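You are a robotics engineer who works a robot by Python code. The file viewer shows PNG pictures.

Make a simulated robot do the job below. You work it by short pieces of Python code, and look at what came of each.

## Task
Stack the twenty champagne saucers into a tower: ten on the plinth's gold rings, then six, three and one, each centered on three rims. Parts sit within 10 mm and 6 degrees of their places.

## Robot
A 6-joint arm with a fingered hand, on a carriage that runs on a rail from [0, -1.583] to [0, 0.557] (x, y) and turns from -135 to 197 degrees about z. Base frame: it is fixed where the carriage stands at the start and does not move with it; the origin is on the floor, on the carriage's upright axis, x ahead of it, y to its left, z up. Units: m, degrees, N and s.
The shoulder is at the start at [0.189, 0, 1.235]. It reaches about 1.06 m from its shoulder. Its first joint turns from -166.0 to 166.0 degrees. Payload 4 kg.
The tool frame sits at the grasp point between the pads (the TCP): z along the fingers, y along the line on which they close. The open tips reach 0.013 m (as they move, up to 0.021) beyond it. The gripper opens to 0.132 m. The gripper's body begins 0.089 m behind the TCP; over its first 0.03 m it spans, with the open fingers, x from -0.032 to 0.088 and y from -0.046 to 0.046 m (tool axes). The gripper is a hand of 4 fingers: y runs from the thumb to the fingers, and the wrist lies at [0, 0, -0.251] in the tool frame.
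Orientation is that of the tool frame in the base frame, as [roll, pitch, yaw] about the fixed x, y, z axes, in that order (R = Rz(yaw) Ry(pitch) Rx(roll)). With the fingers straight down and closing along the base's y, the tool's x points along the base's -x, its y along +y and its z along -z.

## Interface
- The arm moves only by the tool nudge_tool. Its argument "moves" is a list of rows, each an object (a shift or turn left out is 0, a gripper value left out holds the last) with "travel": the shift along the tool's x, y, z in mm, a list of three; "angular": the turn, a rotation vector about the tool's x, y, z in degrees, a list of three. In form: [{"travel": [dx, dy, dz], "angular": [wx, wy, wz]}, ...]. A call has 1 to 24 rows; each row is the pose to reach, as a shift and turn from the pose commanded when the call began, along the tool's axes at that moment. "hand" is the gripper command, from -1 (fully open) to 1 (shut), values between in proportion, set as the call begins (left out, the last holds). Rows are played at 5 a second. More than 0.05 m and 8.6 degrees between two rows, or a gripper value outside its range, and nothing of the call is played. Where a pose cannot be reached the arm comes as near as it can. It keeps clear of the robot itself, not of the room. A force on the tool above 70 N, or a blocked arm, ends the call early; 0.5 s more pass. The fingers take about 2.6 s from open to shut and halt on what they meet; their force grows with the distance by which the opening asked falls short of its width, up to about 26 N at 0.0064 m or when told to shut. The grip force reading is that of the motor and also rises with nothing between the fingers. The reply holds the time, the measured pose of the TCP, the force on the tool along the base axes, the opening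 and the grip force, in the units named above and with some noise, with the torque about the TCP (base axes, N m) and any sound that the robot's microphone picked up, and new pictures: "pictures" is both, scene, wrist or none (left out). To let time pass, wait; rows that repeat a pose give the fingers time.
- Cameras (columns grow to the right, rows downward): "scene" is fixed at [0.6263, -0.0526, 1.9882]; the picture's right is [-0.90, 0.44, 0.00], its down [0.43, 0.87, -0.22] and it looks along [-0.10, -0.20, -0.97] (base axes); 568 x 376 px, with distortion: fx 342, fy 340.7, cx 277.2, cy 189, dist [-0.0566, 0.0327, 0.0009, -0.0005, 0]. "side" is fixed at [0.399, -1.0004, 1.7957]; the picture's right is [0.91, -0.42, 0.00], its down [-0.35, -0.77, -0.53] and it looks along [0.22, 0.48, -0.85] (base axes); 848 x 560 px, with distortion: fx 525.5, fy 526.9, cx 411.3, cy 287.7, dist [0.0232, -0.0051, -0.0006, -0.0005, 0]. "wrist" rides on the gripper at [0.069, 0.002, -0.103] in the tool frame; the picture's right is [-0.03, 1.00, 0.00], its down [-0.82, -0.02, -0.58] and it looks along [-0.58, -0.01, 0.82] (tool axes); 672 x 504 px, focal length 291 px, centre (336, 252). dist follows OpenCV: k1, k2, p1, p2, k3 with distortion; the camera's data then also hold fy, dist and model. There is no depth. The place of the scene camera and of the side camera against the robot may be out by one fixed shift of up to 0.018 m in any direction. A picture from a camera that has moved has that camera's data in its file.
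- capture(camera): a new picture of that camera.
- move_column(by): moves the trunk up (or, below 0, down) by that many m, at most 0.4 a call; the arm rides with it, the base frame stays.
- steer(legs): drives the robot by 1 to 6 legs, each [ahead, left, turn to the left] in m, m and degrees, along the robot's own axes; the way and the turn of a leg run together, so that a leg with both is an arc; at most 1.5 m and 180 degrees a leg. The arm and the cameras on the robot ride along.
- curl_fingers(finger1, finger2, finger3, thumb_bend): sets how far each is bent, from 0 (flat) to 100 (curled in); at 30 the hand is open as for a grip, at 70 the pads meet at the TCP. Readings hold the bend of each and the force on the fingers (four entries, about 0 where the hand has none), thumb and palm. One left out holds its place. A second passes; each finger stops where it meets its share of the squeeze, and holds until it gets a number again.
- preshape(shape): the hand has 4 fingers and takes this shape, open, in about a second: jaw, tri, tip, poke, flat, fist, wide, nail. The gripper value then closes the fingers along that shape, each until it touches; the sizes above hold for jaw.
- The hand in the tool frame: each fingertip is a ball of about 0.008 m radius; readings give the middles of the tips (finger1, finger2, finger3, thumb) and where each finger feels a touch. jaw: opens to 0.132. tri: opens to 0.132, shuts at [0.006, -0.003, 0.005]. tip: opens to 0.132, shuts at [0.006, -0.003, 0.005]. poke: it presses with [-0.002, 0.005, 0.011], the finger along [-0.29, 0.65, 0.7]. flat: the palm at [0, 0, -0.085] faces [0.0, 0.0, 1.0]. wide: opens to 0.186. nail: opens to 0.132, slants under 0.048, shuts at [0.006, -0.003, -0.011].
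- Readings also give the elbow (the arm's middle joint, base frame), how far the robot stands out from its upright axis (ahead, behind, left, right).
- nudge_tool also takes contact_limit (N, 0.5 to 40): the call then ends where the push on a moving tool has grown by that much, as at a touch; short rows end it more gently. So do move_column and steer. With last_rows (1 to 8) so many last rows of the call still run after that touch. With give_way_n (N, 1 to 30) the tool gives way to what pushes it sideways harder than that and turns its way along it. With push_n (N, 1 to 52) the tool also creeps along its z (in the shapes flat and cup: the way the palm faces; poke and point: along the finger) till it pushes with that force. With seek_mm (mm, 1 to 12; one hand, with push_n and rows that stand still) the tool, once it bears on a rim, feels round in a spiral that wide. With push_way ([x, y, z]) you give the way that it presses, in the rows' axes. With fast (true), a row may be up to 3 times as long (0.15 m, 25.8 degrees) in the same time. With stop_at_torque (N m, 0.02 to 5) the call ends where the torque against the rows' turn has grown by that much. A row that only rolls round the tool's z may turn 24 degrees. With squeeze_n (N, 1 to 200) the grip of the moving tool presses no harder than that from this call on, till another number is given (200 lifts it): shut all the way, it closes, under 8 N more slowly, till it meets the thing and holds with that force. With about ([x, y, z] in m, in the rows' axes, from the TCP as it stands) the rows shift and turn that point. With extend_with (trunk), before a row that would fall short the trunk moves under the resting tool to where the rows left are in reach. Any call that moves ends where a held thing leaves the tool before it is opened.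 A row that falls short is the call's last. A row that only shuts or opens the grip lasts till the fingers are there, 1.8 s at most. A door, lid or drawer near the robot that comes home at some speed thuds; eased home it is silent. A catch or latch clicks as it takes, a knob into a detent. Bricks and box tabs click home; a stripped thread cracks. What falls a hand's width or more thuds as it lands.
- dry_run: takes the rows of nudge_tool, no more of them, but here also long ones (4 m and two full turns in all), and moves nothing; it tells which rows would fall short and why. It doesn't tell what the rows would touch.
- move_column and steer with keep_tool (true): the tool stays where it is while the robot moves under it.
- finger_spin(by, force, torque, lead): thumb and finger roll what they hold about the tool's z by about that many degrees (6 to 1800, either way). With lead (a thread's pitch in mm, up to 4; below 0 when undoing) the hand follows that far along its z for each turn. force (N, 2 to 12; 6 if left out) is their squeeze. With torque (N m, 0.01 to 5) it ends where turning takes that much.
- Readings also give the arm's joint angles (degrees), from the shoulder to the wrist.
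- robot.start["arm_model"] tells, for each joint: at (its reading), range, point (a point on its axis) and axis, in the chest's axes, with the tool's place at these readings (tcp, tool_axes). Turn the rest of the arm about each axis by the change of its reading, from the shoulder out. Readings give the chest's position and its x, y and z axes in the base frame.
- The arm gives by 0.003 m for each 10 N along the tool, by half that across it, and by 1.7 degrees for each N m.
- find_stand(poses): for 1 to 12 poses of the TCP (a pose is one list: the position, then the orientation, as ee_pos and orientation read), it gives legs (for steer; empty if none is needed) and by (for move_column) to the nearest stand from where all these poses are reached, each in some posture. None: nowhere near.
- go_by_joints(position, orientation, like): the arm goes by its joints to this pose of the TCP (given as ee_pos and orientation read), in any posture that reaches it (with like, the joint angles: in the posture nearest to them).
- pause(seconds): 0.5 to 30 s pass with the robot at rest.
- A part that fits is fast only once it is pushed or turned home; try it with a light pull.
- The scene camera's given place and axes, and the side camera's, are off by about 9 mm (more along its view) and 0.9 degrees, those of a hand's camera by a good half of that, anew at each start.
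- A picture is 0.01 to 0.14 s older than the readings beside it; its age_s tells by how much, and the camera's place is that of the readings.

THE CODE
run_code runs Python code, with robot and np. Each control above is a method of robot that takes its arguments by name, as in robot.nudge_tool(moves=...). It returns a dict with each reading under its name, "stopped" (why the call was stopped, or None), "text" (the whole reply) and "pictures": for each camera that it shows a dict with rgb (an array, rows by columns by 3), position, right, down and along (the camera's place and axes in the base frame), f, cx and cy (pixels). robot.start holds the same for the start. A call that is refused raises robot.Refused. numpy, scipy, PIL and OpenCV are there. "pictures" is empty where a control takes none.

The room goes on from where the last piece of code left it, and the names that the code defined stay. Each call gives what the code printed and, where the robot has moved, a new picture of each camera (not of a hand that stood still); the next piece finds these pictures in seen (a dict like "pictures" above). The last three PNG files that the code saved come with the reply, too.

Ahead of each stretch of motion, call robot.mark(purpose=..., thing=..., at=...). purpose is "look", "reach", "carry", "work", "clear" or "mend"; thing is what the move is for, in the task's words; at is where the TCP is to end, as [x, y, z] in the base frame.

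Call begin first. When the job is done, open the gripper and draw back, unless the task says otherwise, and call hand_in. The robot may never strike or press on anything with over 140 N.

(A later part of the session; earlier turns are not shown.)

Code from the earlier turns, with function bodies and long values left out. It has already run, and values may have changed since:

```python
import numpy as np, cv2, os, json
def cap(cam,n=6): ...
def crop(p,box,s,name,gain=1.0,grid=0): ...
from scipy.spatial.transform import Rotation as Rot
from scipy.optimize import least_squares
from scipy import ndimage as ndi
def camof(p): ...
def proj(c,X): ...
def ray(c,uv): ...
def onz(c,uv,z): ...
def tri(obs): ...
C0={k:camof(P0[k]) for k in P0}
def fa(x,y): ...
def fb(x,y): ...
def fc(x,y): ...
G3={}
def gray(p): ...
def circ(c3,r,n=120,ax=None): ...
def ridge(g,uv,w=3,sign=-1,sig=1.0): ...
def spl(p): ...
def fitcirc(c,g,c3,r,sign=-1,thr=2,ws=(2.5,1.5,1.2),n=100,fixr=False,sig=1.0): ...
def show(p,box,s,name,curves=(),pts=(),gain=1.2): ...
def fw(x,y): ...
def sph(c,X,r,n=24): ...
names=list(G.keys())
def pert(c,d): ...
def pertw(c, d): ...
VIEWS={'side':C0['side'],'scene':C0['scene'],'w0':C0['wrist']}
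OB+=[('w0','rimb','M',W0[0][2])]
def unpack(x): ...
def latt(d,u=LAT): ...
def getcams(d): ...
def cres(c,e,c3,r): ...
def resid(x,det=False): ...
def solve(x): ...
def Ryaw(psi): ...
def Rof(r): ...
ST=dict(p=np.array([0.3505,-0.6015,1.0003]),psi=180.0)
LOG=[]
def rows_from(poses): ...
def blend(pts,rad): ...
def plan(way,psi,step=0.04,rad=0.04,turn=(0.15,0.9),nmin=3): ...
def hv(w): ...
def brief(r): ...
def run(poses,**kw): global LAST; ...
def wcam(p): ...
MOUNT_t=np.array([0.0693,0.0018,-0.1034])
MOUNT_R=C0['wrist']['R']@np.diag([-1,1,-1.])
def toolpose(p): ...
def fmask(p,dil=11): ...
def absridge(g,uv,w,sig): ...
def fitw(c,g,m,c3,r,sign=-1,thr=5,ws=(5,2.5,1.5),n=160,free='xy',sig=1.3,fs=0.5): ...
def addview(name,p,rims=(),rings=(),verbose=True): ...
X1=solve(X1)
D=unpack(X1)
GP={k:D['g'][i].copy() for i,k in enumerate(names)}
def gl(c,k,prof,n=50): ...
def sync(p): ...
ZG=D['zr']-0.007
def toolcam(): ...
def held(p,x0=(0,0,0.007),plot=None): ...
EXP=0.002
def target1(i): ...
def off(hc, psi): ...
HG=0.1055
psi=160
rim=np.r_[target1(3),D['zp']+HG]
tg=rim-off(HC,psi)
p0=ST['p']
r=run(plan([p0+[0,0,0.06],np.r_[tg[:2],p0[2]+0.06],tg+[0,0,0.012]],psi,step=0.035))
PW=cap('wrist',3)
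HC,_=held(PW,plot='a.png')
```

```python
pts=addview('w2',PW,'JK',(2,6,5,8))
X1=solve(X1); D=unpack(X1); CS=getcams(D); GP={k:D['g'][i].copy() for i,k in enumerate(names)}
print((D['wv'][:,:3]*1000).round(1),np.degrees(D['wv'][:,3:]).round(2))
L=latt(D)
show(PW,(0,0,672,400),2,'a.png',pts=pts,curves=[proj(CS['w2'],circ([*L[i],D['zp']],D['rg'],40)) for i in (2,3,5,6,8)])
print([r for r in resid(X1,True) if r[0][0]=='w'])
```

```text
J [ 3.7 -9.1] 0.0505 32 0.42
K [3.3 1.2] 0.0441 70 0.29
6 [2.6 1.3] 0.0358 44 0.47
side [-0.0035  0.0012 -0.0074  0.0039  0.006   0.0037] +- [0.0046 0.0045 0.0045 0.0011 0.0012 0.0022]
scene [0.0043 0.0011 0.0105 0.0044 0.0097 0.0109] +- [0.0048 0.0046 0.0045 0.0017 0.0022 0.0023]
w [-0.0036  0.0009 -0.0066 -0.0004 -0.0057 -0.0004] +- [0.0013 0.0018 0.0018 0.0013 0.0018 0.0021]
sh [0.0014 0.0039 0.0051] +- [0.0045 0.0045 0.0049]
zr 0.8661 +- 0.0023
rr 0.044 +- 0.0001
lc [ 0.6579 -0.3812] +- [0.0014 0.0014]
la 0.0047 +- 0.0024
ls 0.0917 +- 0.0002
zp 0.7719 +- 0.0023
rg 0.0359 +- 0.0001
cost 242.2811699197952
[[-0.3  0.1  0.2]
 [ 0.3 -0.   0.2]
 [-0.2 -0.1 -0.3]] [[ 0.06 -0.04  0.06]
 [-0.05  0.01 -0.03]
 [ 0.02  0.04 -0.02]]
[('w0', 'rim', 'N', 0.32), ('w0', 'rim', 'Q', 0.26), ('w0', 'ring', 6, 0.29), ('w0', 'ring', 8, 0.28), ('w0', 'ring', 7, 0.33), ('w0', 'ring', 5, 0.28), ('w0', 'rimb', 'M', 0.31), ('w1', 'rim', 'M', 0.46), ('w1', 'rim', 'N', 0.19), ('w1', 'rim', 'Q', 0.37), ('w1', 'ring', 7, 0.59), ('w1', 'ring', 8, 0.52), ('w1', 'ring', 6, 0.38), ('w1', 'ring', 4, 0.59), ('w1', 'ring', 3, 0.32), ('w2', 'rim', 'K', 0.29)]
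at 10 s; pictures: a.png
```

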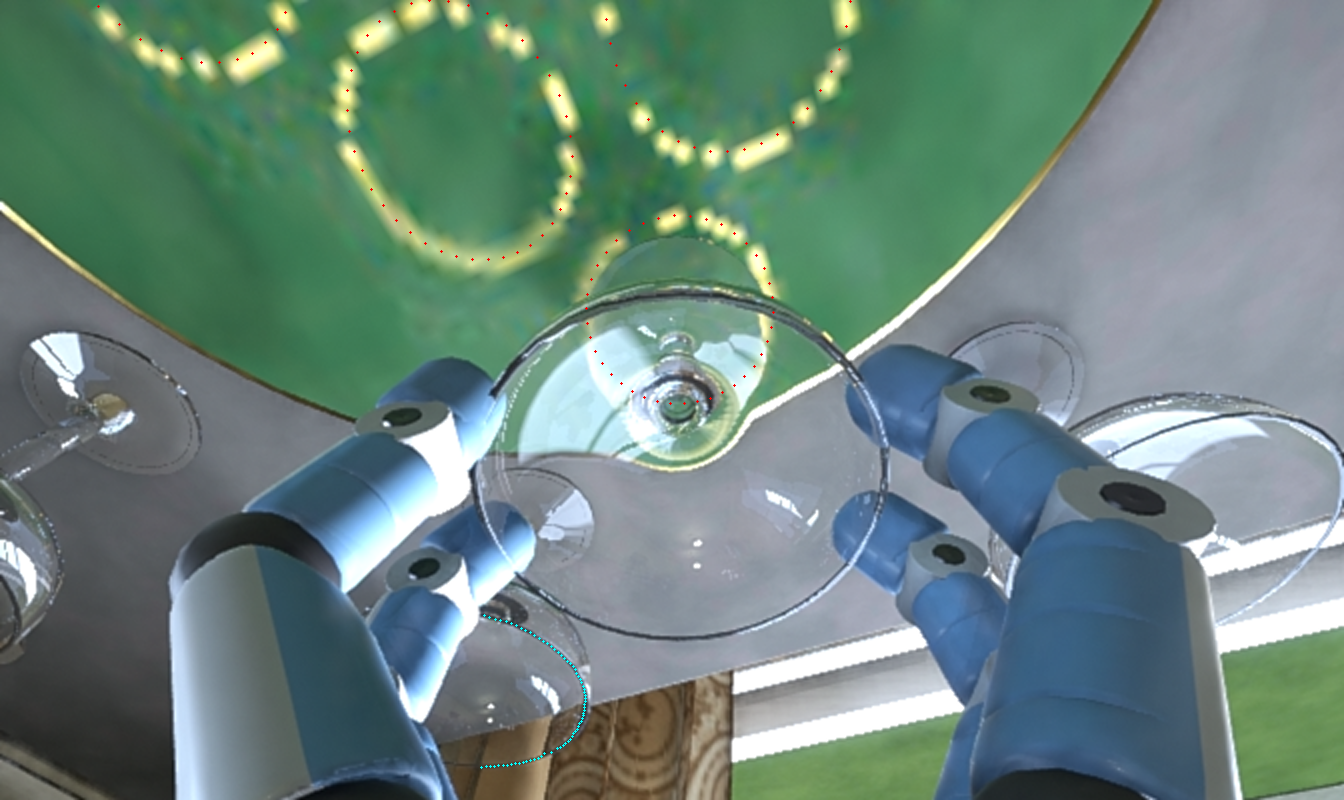

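```python
def ringsig(c,X): return float(np.clip(0.0045*c['fx']/((np.array(X)-c['t'])@c['R'][2])/1.6,1.4,5))
def ridge(g,uv,w=3,sign=-1,sig=1.0):
    t=np.roll(uv,-1,0)-np.roll(uv,1,0); t/=np.linalg.norm(t,axis=1,keepdims=True); n=np.c_[t[:,1],-t[:,0]]
    k=int(round(1.5*sig/0.25)); m=k*0.25+0.25
    s=np.arange(-w-m,w+m+.01,0.25); prof=0
    for dt in(-1,0,1):
        pts=uv[:,None,:]+s[None,:,None]*n[:,None,:]+dt*0.7*t[:,None,:]
        prof=prof+ndi.map_coordinates(g,[pts[...,1],pts[...,0]],order=3,mode='nearest',prefilter=False)/3
    if sig>1.5: prof=ndi.gaussian_filter1d(prof,(sig-1)*2,axis=1,mode='nearest')
    c=prof[:,k:-k]; l=prof[:,:-2*k]; r=prof[:,2*k:]
    resp=(np.minimum(l,r)-c+0.3*((l+r)/2-c)) if sign<0 else (c-np.maximum(l,r)+0.3*(c-(l+r)/2))
    ss=s[k:-k]; resp=np.where(np.abs(ss)[None]<=w,resp,-99); i=resp.argmax(1)
    st=resp.max(1); st[np.abs(ss[i])>=w-0.01]=-99
    return uv+ss[i][:,None]*n, st
def addview(name,p,rims=(),rings=(),verbose=True,holding=False):
    c=wcam(p);g=spl(p);m=fmask(p);L=latt(D);VIEWS[name]=camof(p);pts=[]
    if holding: m=m|(cv2.ellipse(np.zeros(m.shape,np.uint8),(340,230),(112,96),0,0,360,1,-1)>0)
    OB[:]=[o for o in OB if o[0]!=name]
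    for k in rims:
        f=fitw(c,g,m,[*GP[k],D['zr']],D['rr'])
        if f and f['n']>45: OB.append((name,'rim',k,f['e']));pts.append(f['e'])
        if f and verbose: print(k,((f['c'][:2]-GP[k])*1000).round(1),f['n'],round(f['rms'],2))
    for i in rings:
        X=[*L[i],D['zp']]
        f=fitw(c,g,m,X,D['rg'],sign=1,thr=20,sig=ringsig(c,X),ws=(6,4,3),n=200,fs=0.8)
        if f and f['n']>30: OB.append((name,'ring',i,f['e']));pts.append(f['e'])
        if f and verbose: print(i,((f['c'][:2]-L[i])*1000).round(1),f['n'],round(f['rms'],2))
    return pts
def refit():
    global X1,D,CS,GP
    X1=solve(X1); D=unpack(X1); CS=getcams(D); GP={k:D['g'][i].copy() for i,k in enumerate(names)}
pts=addview('w2',PW,'K',(2,6,5,8),holding=True)
refit()
def toolfromcam(c):  # calibrated camera -> tool pose
    tc=toolcam(); F=np.diag([1,-1,-1.]); Rw=c['R'].T@tc['R']; return c['t']-Rw@tc['t'],Rw@F
tp,tR=toolfromcam(CS['w2']); print(tp,ST)
HC,_=held(PW)
rim=np.r_[target1(3),D['zp']+HG]; tg=rim-off(HC,ST['psi']); print(tg, (tg-tp)*1000)
```

```text
K [ 0.9 -0.1] 71 0.29
2 [ 2.1 -0.8] 58 0.49
6 [ 0.8 -0.4] 116 0.54
8 [ 1.7 -1.5] 36 0.55
side [-0.0052  0.0004 -0.0071  0.0039  0.0059  0.0005] +- [0.0046 0.0045 0.0045 0.0011 0.0012 0.0017]
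scene [0.0063 0.0019 0.011  0.0041 0.0098 0.0078] +- [0.0047 0.0046 0.0045 0.0017 0.0021 0.0018]
w [-0.0036  0.0011 -0.0068  0.0002 -0.0047 -0.0026] +- [0.0008 0.0012 0.0016 0.0012 0.0015 0.0016]
sh [0.0019 0.0037 0.0066] +- [0.0045 0.0044 0.0048]
zr 0.8661 +- 0.0016
rr 0.0441 +- 0.0001
lc [ 0.6593 -0.3817] +- [0.0012 0.0008]
la 0.0014 +- 0.0018
ls 0.0919 +- 0.0002
zp 0.7717 +- 0.0016
rg 0.036 +- 0.0001
cost 280.68275399307714
[ 0.81828652 -0.380885    0.88708432] {'p': array([ 0.81861577, -0.38092183,  0.88728912]), 'psi': np.float64(160.084636218011)}
held rim (x,-y,up) mm [-0.6  2.2  5. ] 178 0.41 | with tilt [-0.6  2.1  4.8] [0.4 0.3]
[ 0.82211203 -0.37918678  0.87223949] [  3.82551227   1.6982189  -14.84483664]
at 10 s; pictures: none, as the robot has not moved
```

```python
def descend(tg,above=0.003,below=0.004,lim=2.0,fine=0.001):
    p0=ST['p'].copy(); a=tg+[0,0,above]; n=max(2,int(np.ceil(np.linalg.norm(a-p0)/0.0045)))
    poses=[]
    for i in range(1,n+1):
        u=i/n; q=p0+(a-p0)*u; q[:2]=p0[:2]+(a-p0)[:2]*min(1,u*1.3); poses.append((q,ST['psi']))
    z=above
    while z>-below+1e-6 and len(poses)<24:
        z-=fine; poses.append((tg+[0,0,z],ST['psi']))
    r=robot.nudge_tool(moves=rows_from(poses),contact_limit=lim)
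    global LAST; LAST=r
    ST['p']=np.array(poses[-1][0])
    if r['stopped']: ST['p'][2]=r['ee_pos'][2]
    LOG.append((dict(ST),{k:v for k,v in r.items() if k!='pictures'})); brief(r); print('z vs expected mm',round((r['ee_pos'][2]-tg[2])*1000,1)); return r
ST['p']=0.5*(ST['p']+tp)
r=descend(tg)
print(r['text'])
PW=cap('wrist',3); print(toolpose(PW)[0]); HC2,_=held(PW,plot='a.png')
```

```text
t 11.6 stop stopped in row 8: the force on the tool changed by as much as was asked; the commanded pose now lies on the row's line, as far along as the tool got pos [0.8216, -0.3825, 0.8737] err mm [-0.5 -3.3  0. ] rot [-0.22 -0.03  0.02] F [0.3, -0.6, 0.0] w 0.074 7.7 ff [7.7, 6.8, 7.4, 0.1, 6.4, 0.0]
z vs expected mm 1.5
time_s: 11.6
ee_pos: [0.8216, -0.3825, 0.8737]
orientation: [-179.8, 0.1, 160.1]
wrist_force: [0.3, -0.6, 0.0]
moment: [-0.03, 0.0, -0.01]
grip_width: 0.074
grip_force: 7.7
shape: jaw
bend: [49.0, 48.0, 47.0, 47.0]
finger forces: [7.7, 6.8, 7.4, 0.1, 6.4, 0.0]
fingertips: [[0.0178, 0.0427, 0.0047], [-0.0178, 0.0451, 0.0053], [-0.0182, -0.0458, 0.0039], [0.0192, -0.0463, 0.0056]]
touch: [[0.016, 0.038, 0.0042], [-0.0152, 0.04, 0.0043], [-0.0155, -0.0406, 0.0036], [0.0153, -0.0424, -0.0004]]
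joint angles: [31.1, 72.9, 0.0, 54.6, -0.1, 52.5, -101.0]
elbow: [0.5462, -0.2145, 1.3199]
joints allow a turn about the tool's z of: [270.0, -70.0]
trunk travel left (down, up): [-0.549, 0.079]
robot x, y, heading: [0.0, -0.0, 0.2]
stands out: [0.885, 0.3, 0.787, 1.813]
chest position: [0.1889, -0.0, 1.2343]
chest axes: [[1.0, 0.0, 0.0], [0.0, 1.0, 0.0], [0.0, 0.0, 1.0]]
stopped in row 8: the force on the tool changed by as much as was asked; the commanded pose now lies on the row's line, as far along as the tool got
[ 0.82267615 -0.38009624  0.87294497]
held rim (x,-y,up) mm [-0.6  2.2  5. ] 169 0.35 | with tilt [-0.7  2.2  4.8] [0.1 0.2]
at 12 s; pictures: scene, wrist, side, a.png
```

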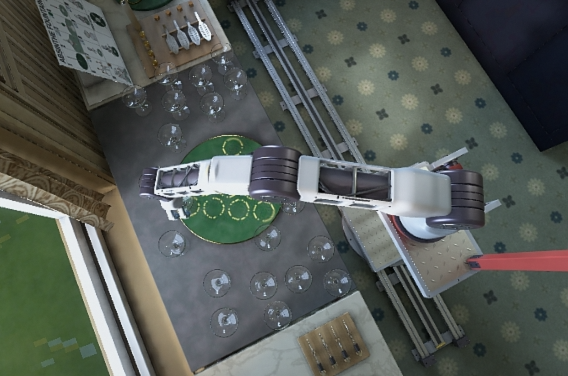

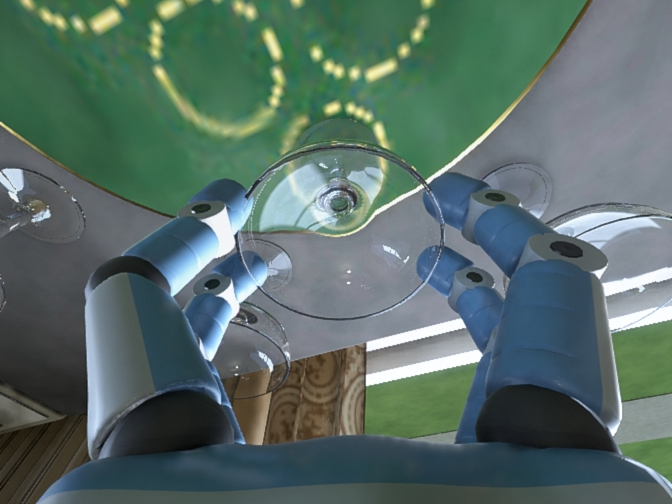

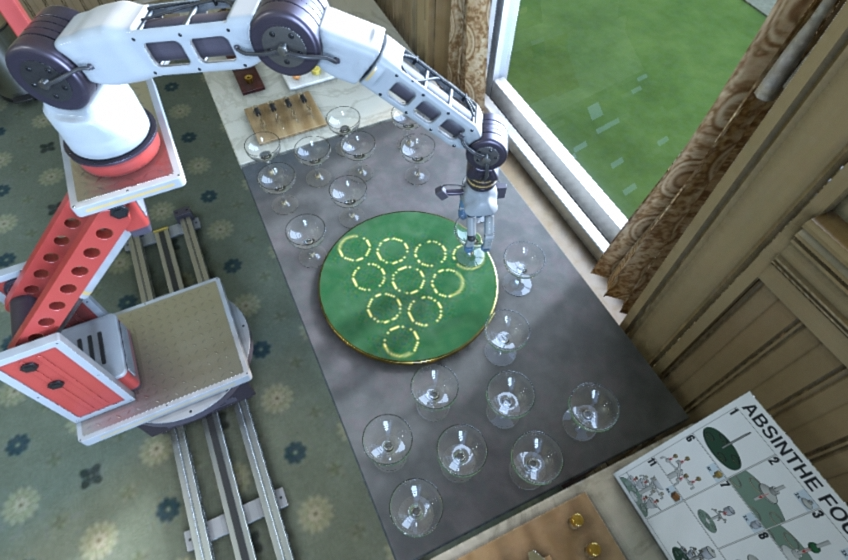

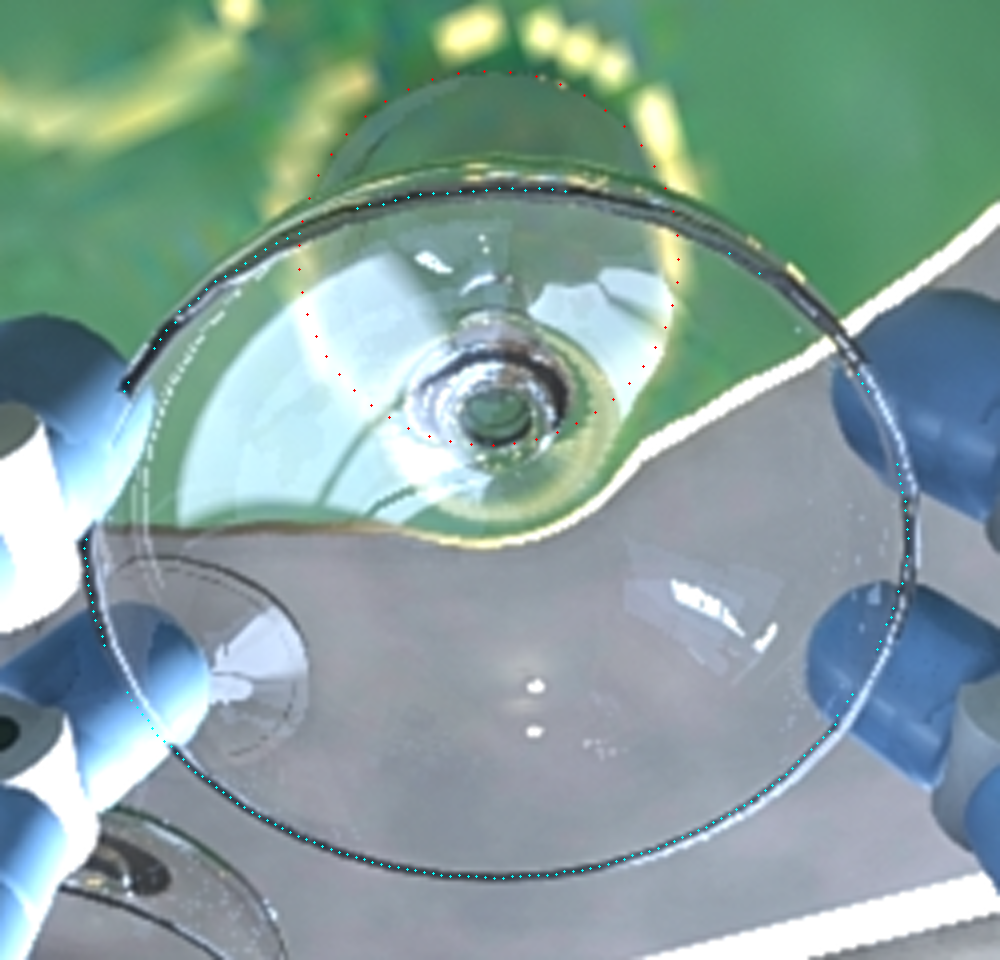

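```python
PLACED={}   # name -> rim centre
LEFT=[k for k in names if k!='M']
PLACED['1_3']=np.r_[target1(3),0.8779]
OPEN=0.100
def allrims(excl=None):
    return [np.r_[GP[k],D['zr']] for k in LEFT if k!=excl]+[v for k,v in PLACED.items() if k!=excl]
def fclear(xy,z,psi,excl=None,y=0.058):
    R=Ryaw(psi);m=1
    for sx in(-1,1):
        for sy in(-1,1):
            for yy in (0.046,y):
                f=np.array(xy)+(R@[0.018*sx,yy*sy,0])[:2]
                for q in allrims(excl):
                    if q[2]>z-0.03: m=min(m,np.linalg.norm(f-q[:2])-0.045-0.011)
    return m
def sync(p,gain=0.5):
    tp,tR=toolpose(p); a=np.degrees(np.arctan2(tR[1,0],tR[0,0])); da=(a-ST['psi']+180)%360-180
    print('sync d mm',((tp-ST['p'])*1000).round(1),'dpsi',round(da,2),'tilt',np.degrees(tR[:2,2]).round(2))
    ST['p']=ST['p']+gain*(tp-ST['p']); ST['psi']+=gain*da; return tp,tR
def release(w=None):
    robot.mark(purpose='clear',thing='champagne saucer',at=ST['p'].round(3).tolist())
    return run([(ST['p'].copy(),ST['psi'])],hand=hv(w or OPEN))
def reach(k,psi,zt=None,via=None,xo=0.0,hover=0.045):
    p0=ST['p'].copy(); tg=np.r_[GP[k]-xo*Ryaw(psi)[:2,0],D['zr']+hover]
    zt=zt or p0[2]+0.06
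    print('finger clearance mm',round(1000*fclear(tg[:2],D['zr'],psi,k),1))
    robot.mark(purpose='reach',thing='champagne saucer',at=[*tg[:2].round(3).tolist(),round(D['zr']-0.006,3)])
    way=[np.r_[p0[:2],zt]]+([np.array(v) for v in via] if via else [])+[np.r_[tg[:2],max(tg[2]+0.012,min(zt,way_z(via,zt)))],tg]
    Lp=sum(np.linalg.norm(b-a) for a,b in zip([p0]+way[:-1],way))
    rad=[0.028]+[0.07]*(len(way)-2)
    return run(plan(way,psi,step=0.045,rad=rad,turn=(0.05/Lp,0.97)),hand=hv(OPEN))
def way_z(via,zt): return zt if not via else via[-1][2]
def lookpick(k,plot='a.png'):
    global PW
    PW=cap('wrist',3); tp,tR=sync(PW)
    c=wcam(PW);g=spl(PW);m=fmask(PW,5)
    f=fitw(c,g,m,[*GP[k],D['zr']],D['rr'],ws=(8,4,2),n=200,sig=1.4)
    f2=fitw(c,g,m,f['c'],D['rr'],ws=(2,),n=200,sig=1.4,free='xyz')
    print(k,'seen - map mm',((f['c'][:2]-GP[k])*1000).round(1),f['n'],round(f['rms'],2),'free z',((f2['c']-f['c'])*1000).round(1))
    if plot: show(PW,(130,40,550,360),2,plot,pts=[f['e']])
    return f['c']-tp+ST['p']   # rim centre in the frame of ST
release()
reach('J',155)
RJ=lookpick('J')
```

```text
t 13.2 stop None pos [0.8216, -0.3825, 0.8737] err mm [-0.5 -3.3  0. ] rot [-0.22 -0.03  0.02] F [-0.8, 1.2, 0.4] w 0.0988 0.1 ff [0.0, 0.0, 0.1, 0.0, 0.0, 0.1]
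finger clearance mm 28.2
t 15.3 stop None pos [0.9046, -0.2665, 0.9097] err mm [ 0.6 -3.4 -1.4] rot [-0.22 -0.01 -0.3 ] F [-0.5, 0.0, -1.1] w 0.0989 0.1 ff [0.0, 0.0, 0.0, 0.0, 0.1, 0.1]
sync d mm [-0.  -1.7 -2.7] dpsi -0.21 tilt [ 0.04 -0.12]
Traceback (most recent call last):
  File "code17", line 45, in <module>
    RJ=lookpick('J')
  File "code17", line 39, in lookpick
    f2=fitw(c,g,m,f['c'],D['rr'],ws=(2,),n=200,sig=1.4,free='xyz')
                  ~^^^^^
TypeError: 'NoneType' object is not subscriptable
at 15 s; pictures: scene, wrist, side
```

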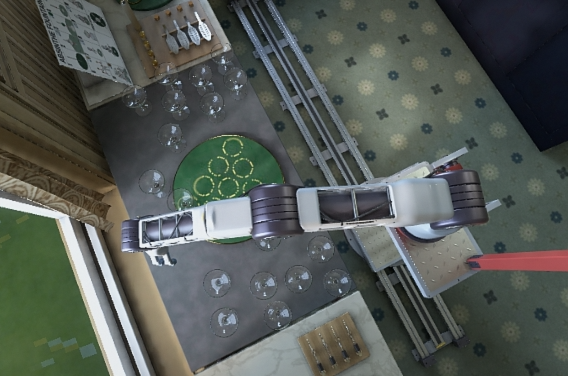

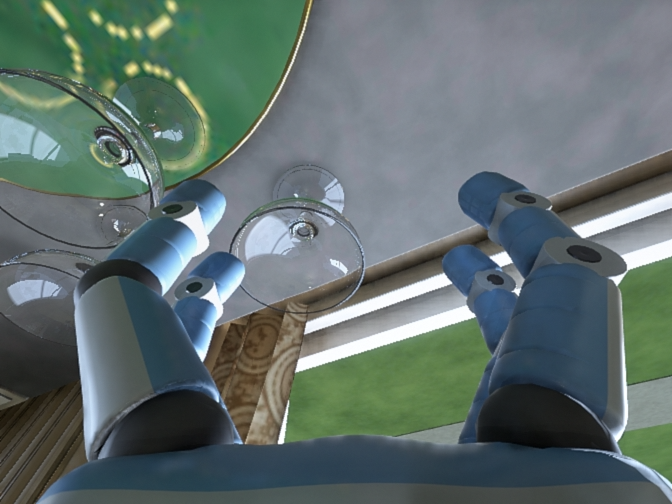

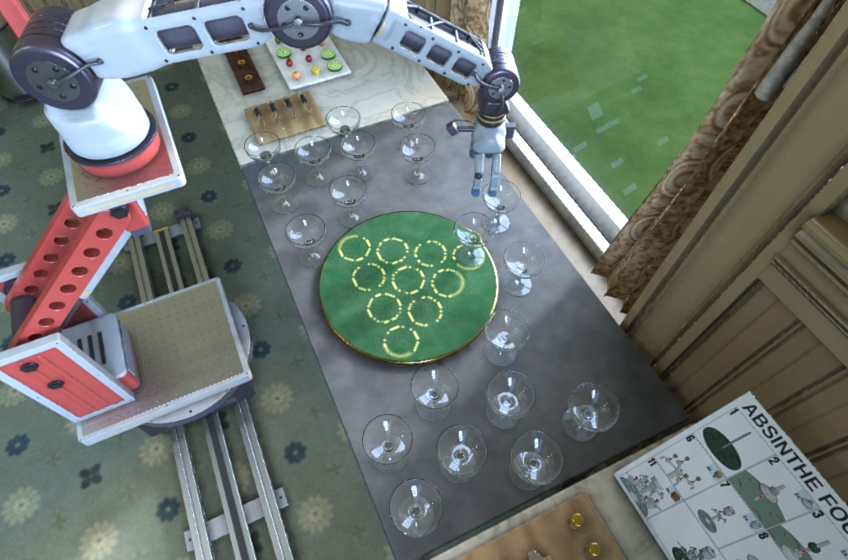

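```python
print(LOG[-2][1]['text']); print(LOG[-1][1]['text'])
sv=dict(ST); ST.update(LOG[-2][0]); p0=ST['p'].copy(); tg=np.r_[GP['J'],D['zr']+0.045]; zt=p0[2]+0.06
way=[np.r_[p0[:2],zt],np.r_[tg[:2],zt],tg]; Lp=sum(np.linalg.norm(b-a) for a,b in zip([p0]+way[:-1],way))
for q in plan(way,155,step=0.045,rad=[0.028,0.07],turn=(0.05/Lp,0.97)): print(q[0].round(4),round(q[1],1))
ST.update(sv); print(GP['J'],G3['J'])
PS=cap('side',6)
crop(PS,(420,130,560,310),6,'a.png',1.2,20)
c=wcam(PW)
print(onz(c,[(297,258)],D['zr']),onz(c,[(308,196)],D['zr']-0.104))
show(PW,(0,0,672,400),2,'b.png',curves=[proj(c,circ([*GP[k],D['zr']],D['rr'],60)) for k in 'JK']+[proj(c,circ(PLACED['1_3'],D['rr'],60))])
```

```text
time_s: 13.2
ee_pos: [0.8216, -0.3825, 0.8737]
orientation: [-179.8, 0.1, 160.1]
wrist_force: [-0.8, 1.2, 0.4]
mean force: [-0.14, 0.3, 0.03]
moment: [0.01, -0.01, -0.03]
grip_width: 0.0988
grip_force: 0.1
shape: jaw
bend: [40.0, 40.0, 40.0, 40.0]
finger forces: [0.0, 0.0, 0.1, 0.0, 0.0, 0.1]
fingertips: [[0.0181, 0.058, 0.0053], [-0.0179, 0.0578, 0.0044], [-0.0186, -0.0574, 0.0052], [0.0186, -0.0579, 0.0046]]
joint angles: [31.1, 72.9, 0.0, 54.6, -0.1, 52.5, -101.1]
elbow: [0.5462, -0.2145, 1.3199]
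joints allow a turn about the tool's z of: [270.0, -70.0]
trunk travel left (down, up): [-0.549, 0.079]
robot x, y, heading: [0.0, -0.0, 0.2]
stands out: [0.885, 0.3, 0.787, 1.813]
chest position: [0.1889, -0.0, 1.2343]
chest axes: [[1.0, 0.0, 0.0], [0.0, 1.0, 0.0], [0.0, 0.0, 1.0]]
time_s: 15.3
ee_pos: [0.9046, -0.2665, 0.9097]
orientation: [-179.8, 0.1, 154.7]
wrist_force: [-0.5, 0.0, -1.1]
moment: [-0.01, 0.0, -0.01]
grip_width: 0.0989
grip_force: 0.1
shape: jaw
bend: [40.0, 40.0, 40.0, 40.0]
finger forces: [0.0, 0.0, 0.0, 0.0, 0.1, 0.1]
fingertips: [[0.0181, 0.058, 0.0053], [-0.0179, 0.0578, 0.0044], [-0.0186, -0.0574, 0.0052], [0.0186, -0.0579, 0.0046]]
joint angles: [20.4, 73.6, 0.0, 46.8, -0.2, 59.6, -84.9]
elbow: [0.5789, -0.1451, 1.3138]
joints allow a turn about the tool's z of: [250.0, -80.0]
trunk travel left (down, up): [-0.549, 0.079]
robot x, y, heading: [0.0, -0.0, 0.2]
stands out: [0.962, 0.3, 0.787, 1.813]
chest position: [0.1889, -0.0, 1.2343]
chest axes: [[1.0, 0.0, 0.0], [0.0, 1.0, 0.0], [0.0, 0.0, 1.0]]
[ 0.8221 -0.3792  0.88  ] 160.1
[ 0.8221 -0.3792  0.8988] 160.1
[ 0.8269 -0.3724  0.9278] 159.8
[ 0.8515 -0.3376  0.9337] 158.3
[ 0.8767 -0.3017  0.933 ] 156.6
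[ 0.8945 -0.2766  0.9277] 155.5
[ 0.9032 -0.2643  0.9171] 155.0
[ 0.904  -0.2631  0.9111] 155.0
[ 0.9040351  -0.26306296] [ 0.90695771 -0.2743507   0.8668601 ]
[[ 0.92713354 -0.30812952  0.86608135]] [[ 0.93024915 -0.31078332  0.76208135]]
at 15 s; pictures: a.png, b.png
```

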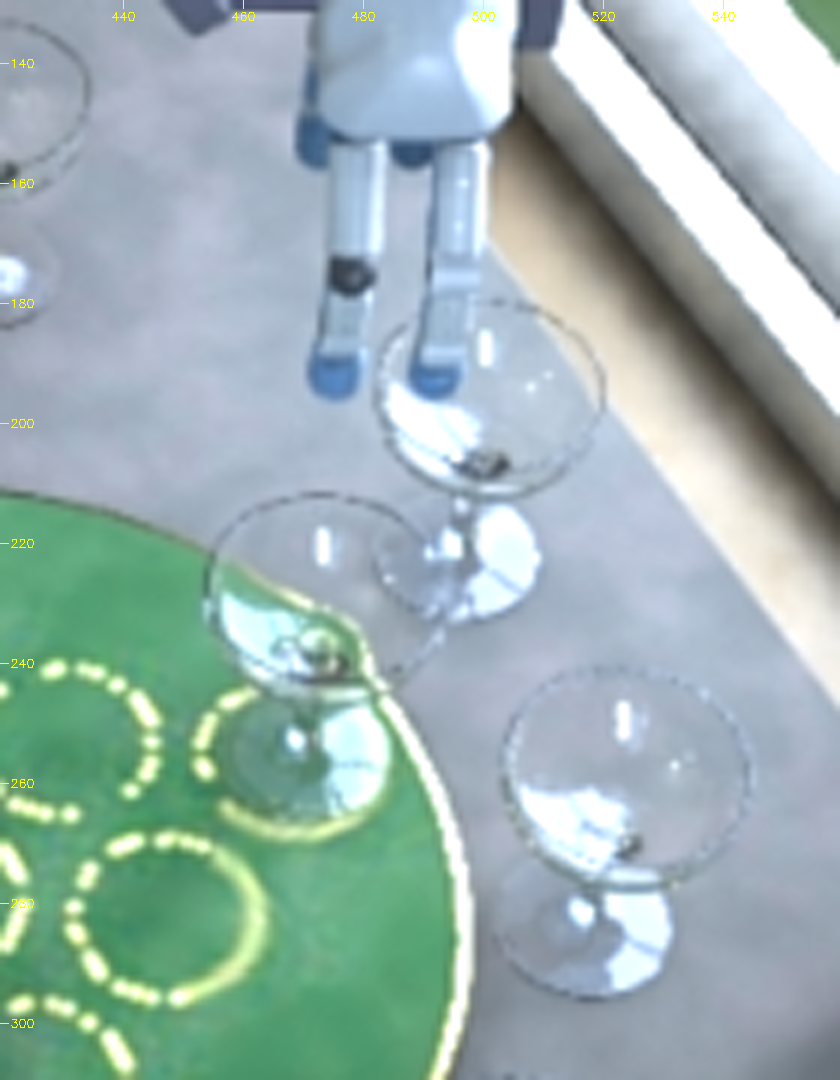

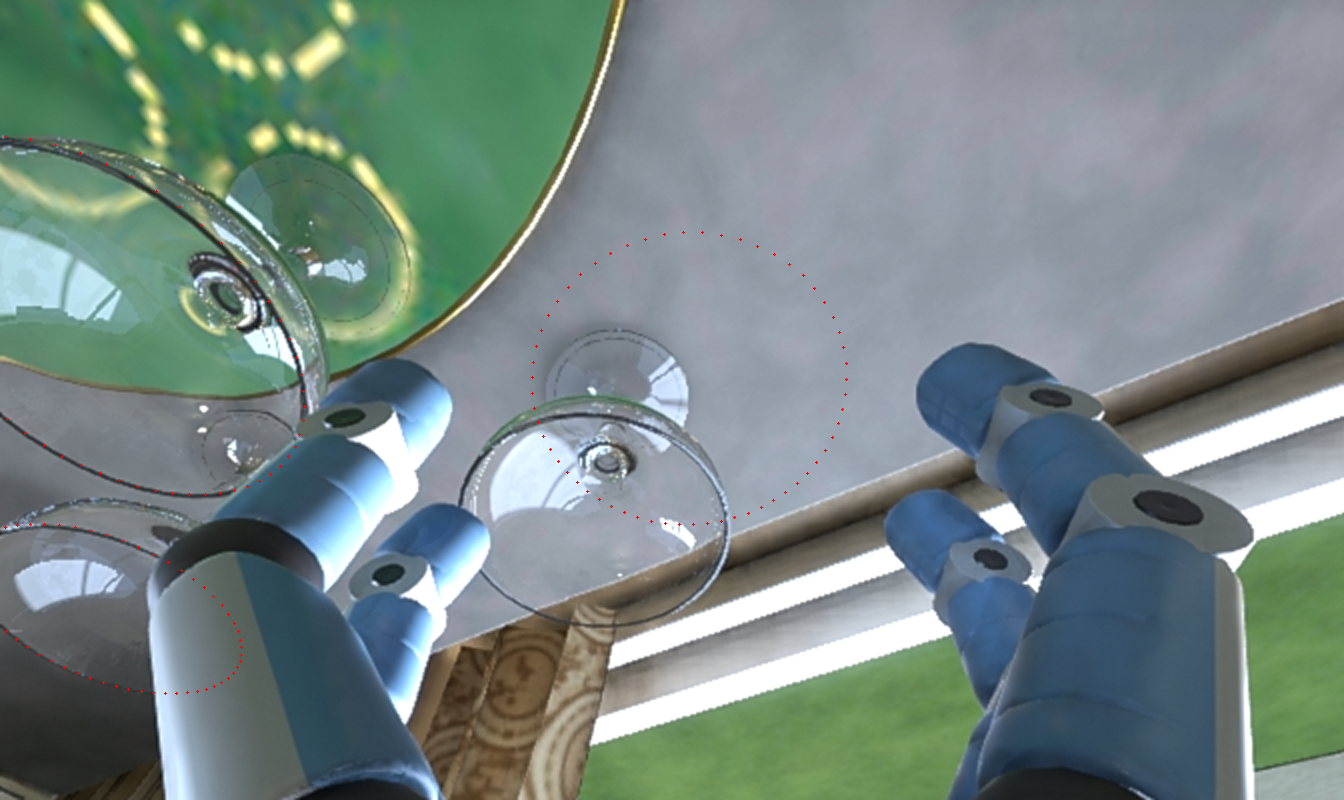

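```python
c=wcam(PW);g=spl(PW);m=fmask(PW,5)
f=fitw(c,g,m,[0.928,-0.309,D['zr']],D['rr'],ws=(6,3,2),n=200,sig=1.4); print(f['c'],f['n'],f['rms'])
f2=fitw(c,g,m,f['c'],D['rr'],ws=(2,),n=200,sig=1.4,free='xyz'); print(f2['c'])
f3=fitw(c,g,m,PLACED['1_3'],D['rr'],ws=(6,3,2),n=200,sig=1.6); print('placed',f3['c'],PLACED['1_3'],f3['n'])
OB[:]=[o for o in OB if not(o[1]!='ring' and o[2]=='J' and False)]
JNEW=f['c'][:2].copy(); GP['J']=JNEW
def overview(n1='a.png',n2='b.png'):
    global PS,PC
    PS=cap('side',4);PC=cap('scene',4)
    rims=allrims()
    show(PS,(230,40,650,560),2,n1,curves=[proj(CS['side'],circ(q,D['rr'],16)) for q in rims],gain=1.3)
    show(PC,(90,20,370,360),3,n2,curves=[proj(CS['scene'],circ(q,D['rr'],16)) for q in rims],gain=1.4)
overview()
for ps in (155,140,120): print(ps,round(1000*fclear(JNEW,D['zr'],ps,'J'),1))
pl=plan([np.r_[JNEW,D['zr']+0.04],np.r_[JNEW,D['zr']-0.006],np.r_[JNEW,D['zr']+0.15]],140,rad=0.005)
print(robot.dry_run(moves=rows_from(pl))['text'])
```

```text
[ 0.93300126 -0.31262348  0.86608135] 143 0.4643764193604114
[ 0.93412049 -0.31305925  0.86455533]
placed [ 0.82220753 -0.38195781  0.8779    ] [ 0.8219158  -0.38142734  0.8779    ] 98
155 18.2
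140 14.0
120 17.9
would fall short: row 4, 5, 6, 7, 8, 9, 10 (row 4: the arm is stretched; short by 0.033 m and 3.0 degrees; the last pose is in reach with the trunk moved by -0.15 m; with extend_with the robot looks for a place from which the rows are in reach)
fingertips at the last pose, as now bent (base frame): [[0.958, -0.259, 1.011], [0.985, -0.283, 1.011], [0.911, -0.37, 1.011], [0.882, -0.347, 1.011]]
at 15 s; pictures: scene, wrist, side, a.png, b.png
```

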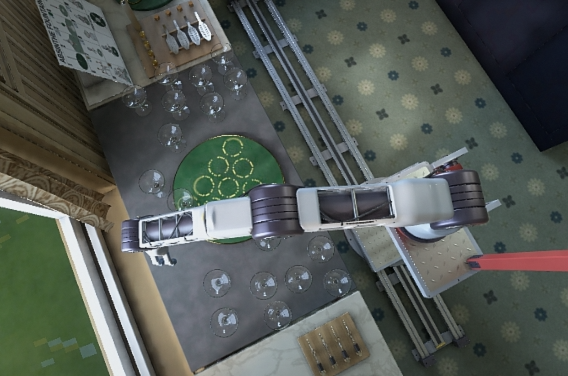

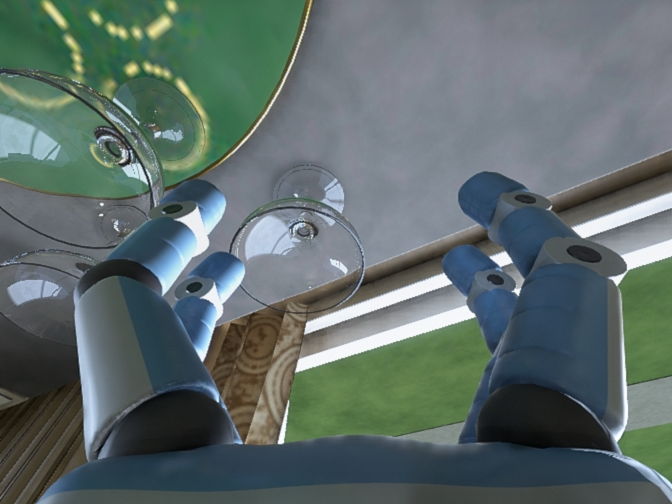

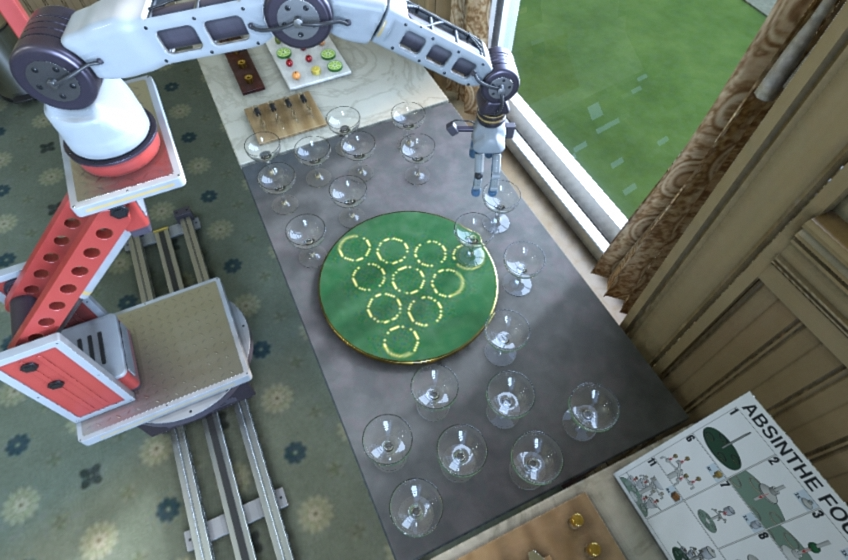

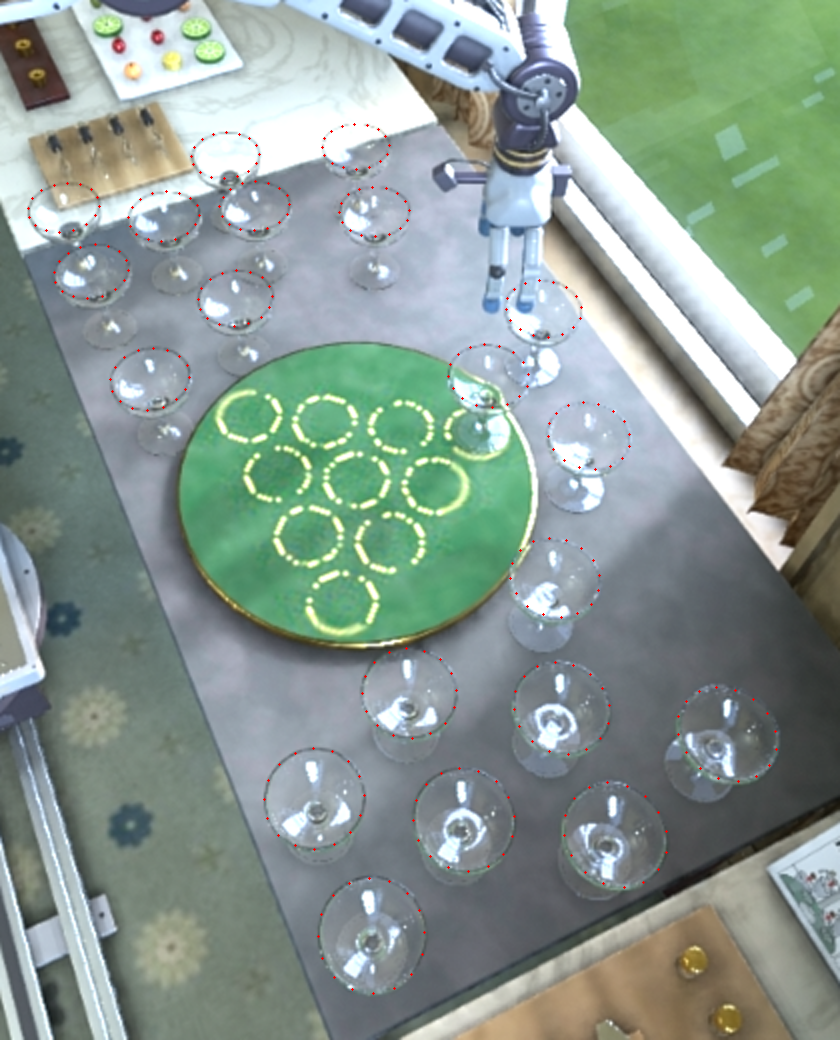

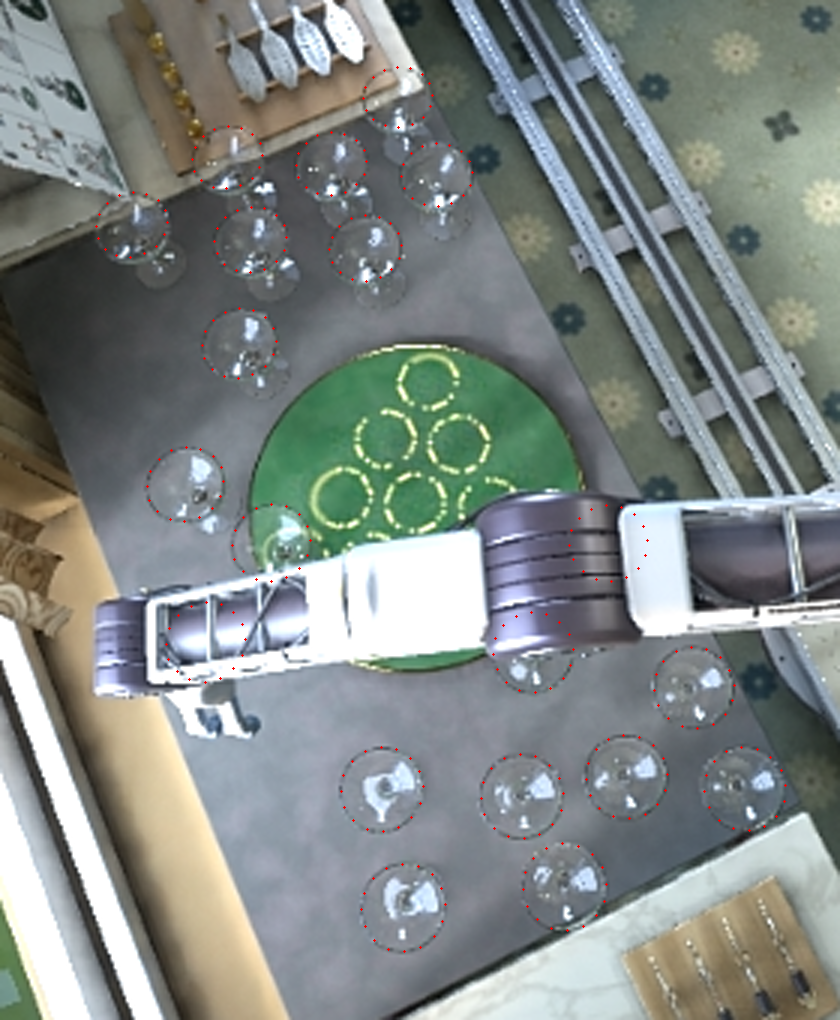

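```python
PLACED['1_3'][:2]=f3['c'][:2]
robot.mark(purpose='reach',thing='champagne saucer',at=[*JNEW.round(3).tolist(),0.86])
r=robot.steer(legs=[[0,-0.22,0]],keep_tool=True); LAST=r
print(r['text'])
PW=cap('wrist',2); tp,tR=sync(PW,0.8)
```

```text
time_s: 20.2
ee_pos: [0.9041, -0.2597, 0.9098]
orientation: [-179.9, 0.1, 154.8]
wrist_force: [0.1, 0.3, 0.8]
moment: [-0.02, -0.01, -0.01]
grip_width: 0.0989
grip_force: 0.0
shape: jaw
bend: [40.0, 40.0, 40.0, 40.0]
finger forces: [0.0, 0.0, 0.1, 0.0, 0.1, 0.0]
fingertips: [[0.0181, 0.058, 0.0053], [-0.0179, 0.0578, 0.0044], [-0.0186, -0.0574, 0.0052], [0.0186, -0.0579, 0.0046]]
joint angles: [3.6, 65.7, 0.0, 64.4, -0.3, 49.9, -68.1]
elbow: [0.5907, -0.2416, 1.3734]
trunk travel left (down, up): [-0.549, 0.079]
robot x, y, heading: [0.0026, -0.2166, 0.3]
stands out: [0.962, 0.3, 1.004, 1.596]
chest position: [0.1889, -0.2168, 1.2343]
chest axes: [[1.0, 0.0026, 0.0], [-0.0026, 1.0, 0.0], [0.0, 0.0, 1.0]]
sync d mm [ 0.4  3.9 -0.2] dpsi -0.11 tilt [ 0.01 -0.09]
at 20 s; pictures: scene, wrist, side
```

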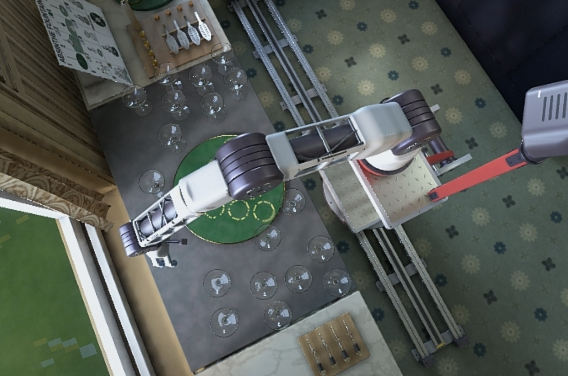

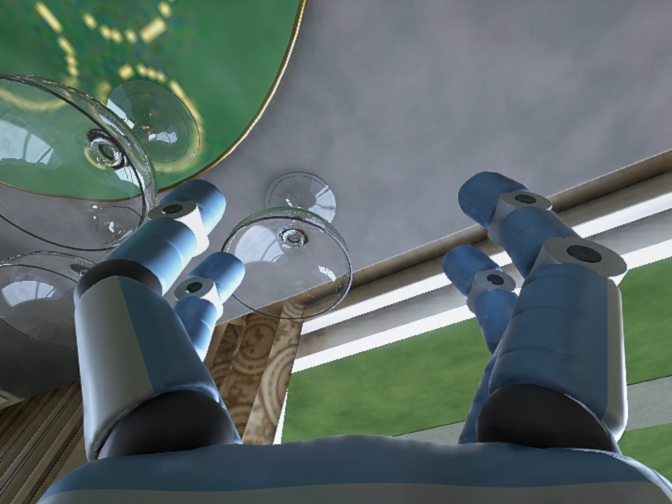

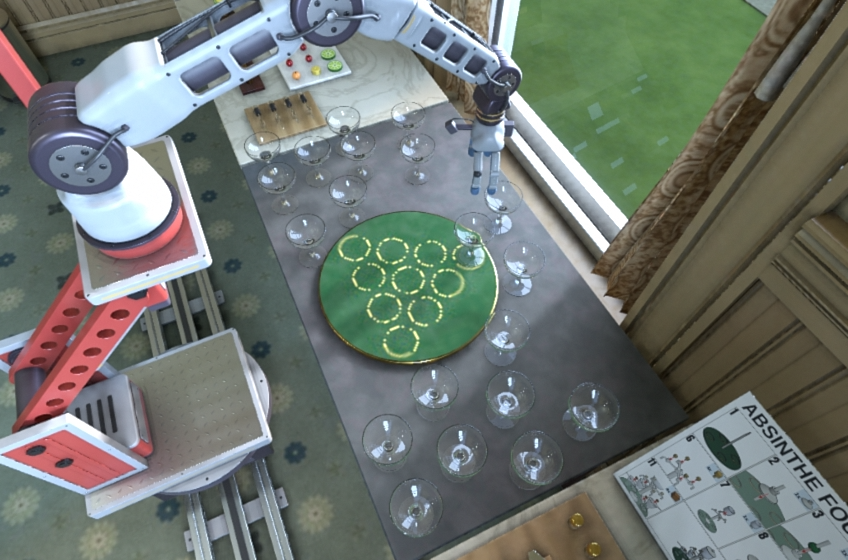

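```python
def holdmask(m,on=True):
    return m|(cv2.ellipse(np.zeros(m.shape,np.uint8),(340,230),(114,98),0,0,360,1,-1)>0) if on else m
def survey(p,rims,rings=(),holding=False,plot=None,w0=7):
    c=wcam(p);g=spl(p);m=holdmask(fmask(p,7),holding);L=latt(D);out={};pts=[];cur=[]
    for k,q in rims.items():
        dist=np.linalg.norm(np.array(q)-c['t'])
        f=fitw(c,g,m,q,D['rr'],ws=(w0,3.5,2),n=240,sig=float(np.clip(0.2/dist,1.0,1.8)),thr=6)
        cur.append(proj(c,circ(q,D['rr'],40)))
        if f and f['n']>40: out[k]=f;pts.append(f['e']); print(' ',k,'seen-map mm',((f['c'][:2]-q[:2])*1000).round(1),f['n'],round(f['rms'],2))
        else: print(' ',k,'not fitted')
    for i in rings:
        X=np.array([*L[i],D['zp']]); f=fitw(c,g,m,X,D['rg'],sign=1,thr=20,sig=ringsig(c,X),ws=(7,4,3),n=200,fs=0.8)
        if f and f['n']>30: out[i]=f;pts.append(f['e']); print('  ring',i,'seen-map mm',((f['c'][:2]-X[:2])*1000).round(1),f['n'],round(f['rms'],2))
    if plot: show(p,(0,0,672,440),2,plot,pts=pts,curves=cur)
    return out
o=survey(PW,{'J':np.r_[GP['J'],D['zr']],'p3':PLACED['1_3'],'K':np.r_[GP['K'],D['zr']]},(2,6,3),plot='a.png',w0=10)
```

```text
J seen-map mm [ 3.2 -5.7] 190 0.32
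  p3 seen-map mm [-0.1 -1.3] 115 0.35
  K seen-map mm [ 0.5 -2.2] 48 0.38
  ring 6 seen-map mm [ 1.1 -2.6] 37 0.43
  ring 3 seen-map mm [-1.1 -1.6] 96 0.49
at 20 s; pictures: a.png
```

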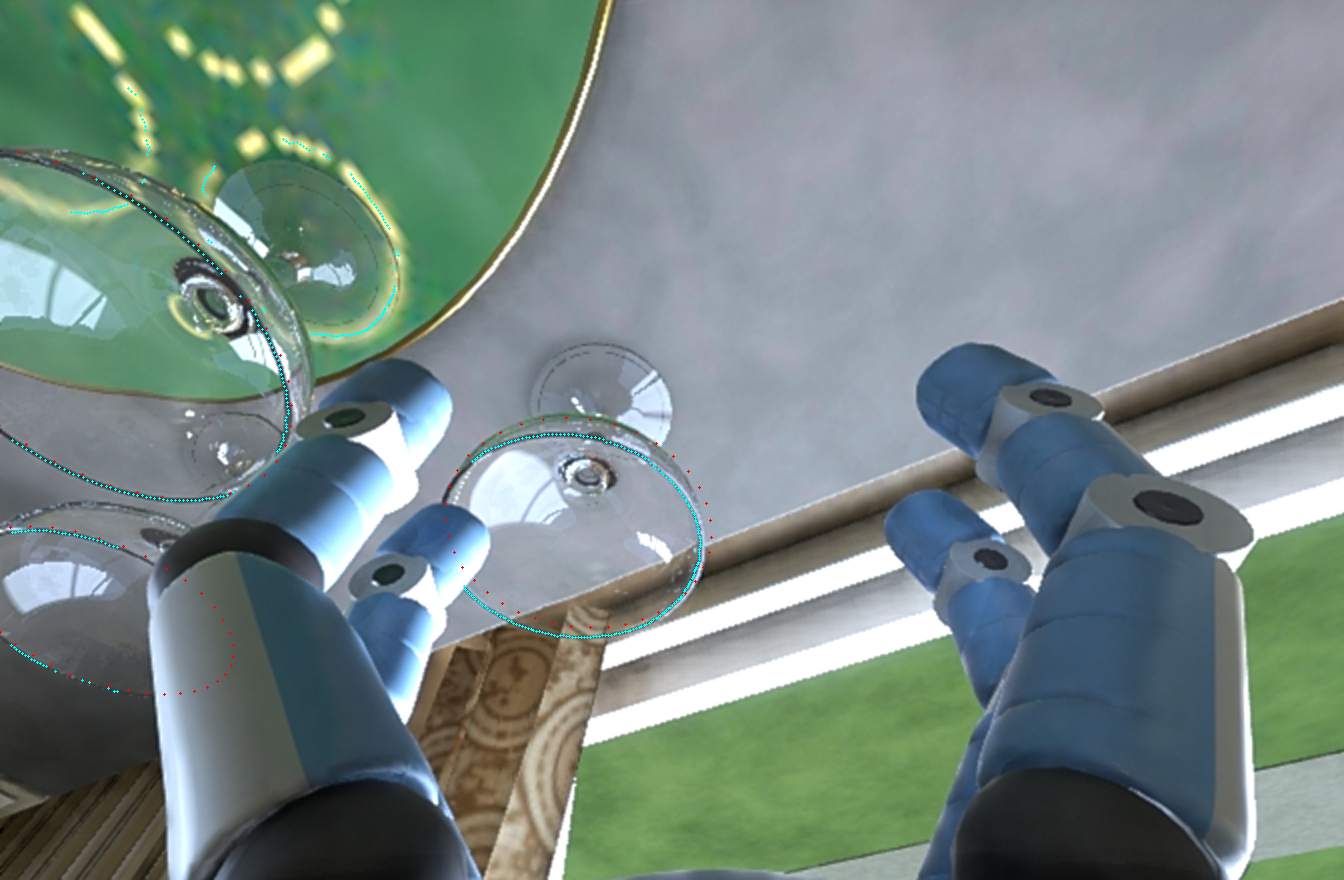

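```python
GP['J']=o['J']['c'][:2].copy()
print(round(1000*fclear(GP['J'],D['zr'],168,'J'),1))
r=run(plan([np.r_[GP['J'],D['zr']+0.045]],168,step=0.03,turn=(0,1)))
RJ=lookpick('J')
```

```text
29.0
t 21.4 stop None pos [0.9364, -0.3178, 0.9119] err mm [0.2 0.5 0.8] rot [-0.1   0.02 -0.1 ] F [-0.4, 0.6, -1.2] w 0.0989 0.1 ff [0.1, 0.1, 0.0, 0.0, 0.1, 0.0]
sync d mm [-0.4  0.6  1.8] dpsi 0.0 tilt [ 0.04 -0.09]
J seen - map mm [-0.2 -0.9] 170 0.52 free z [-0.   0.   0.1]
at 21 s; pictures: scene, wrist, side, a.png
```

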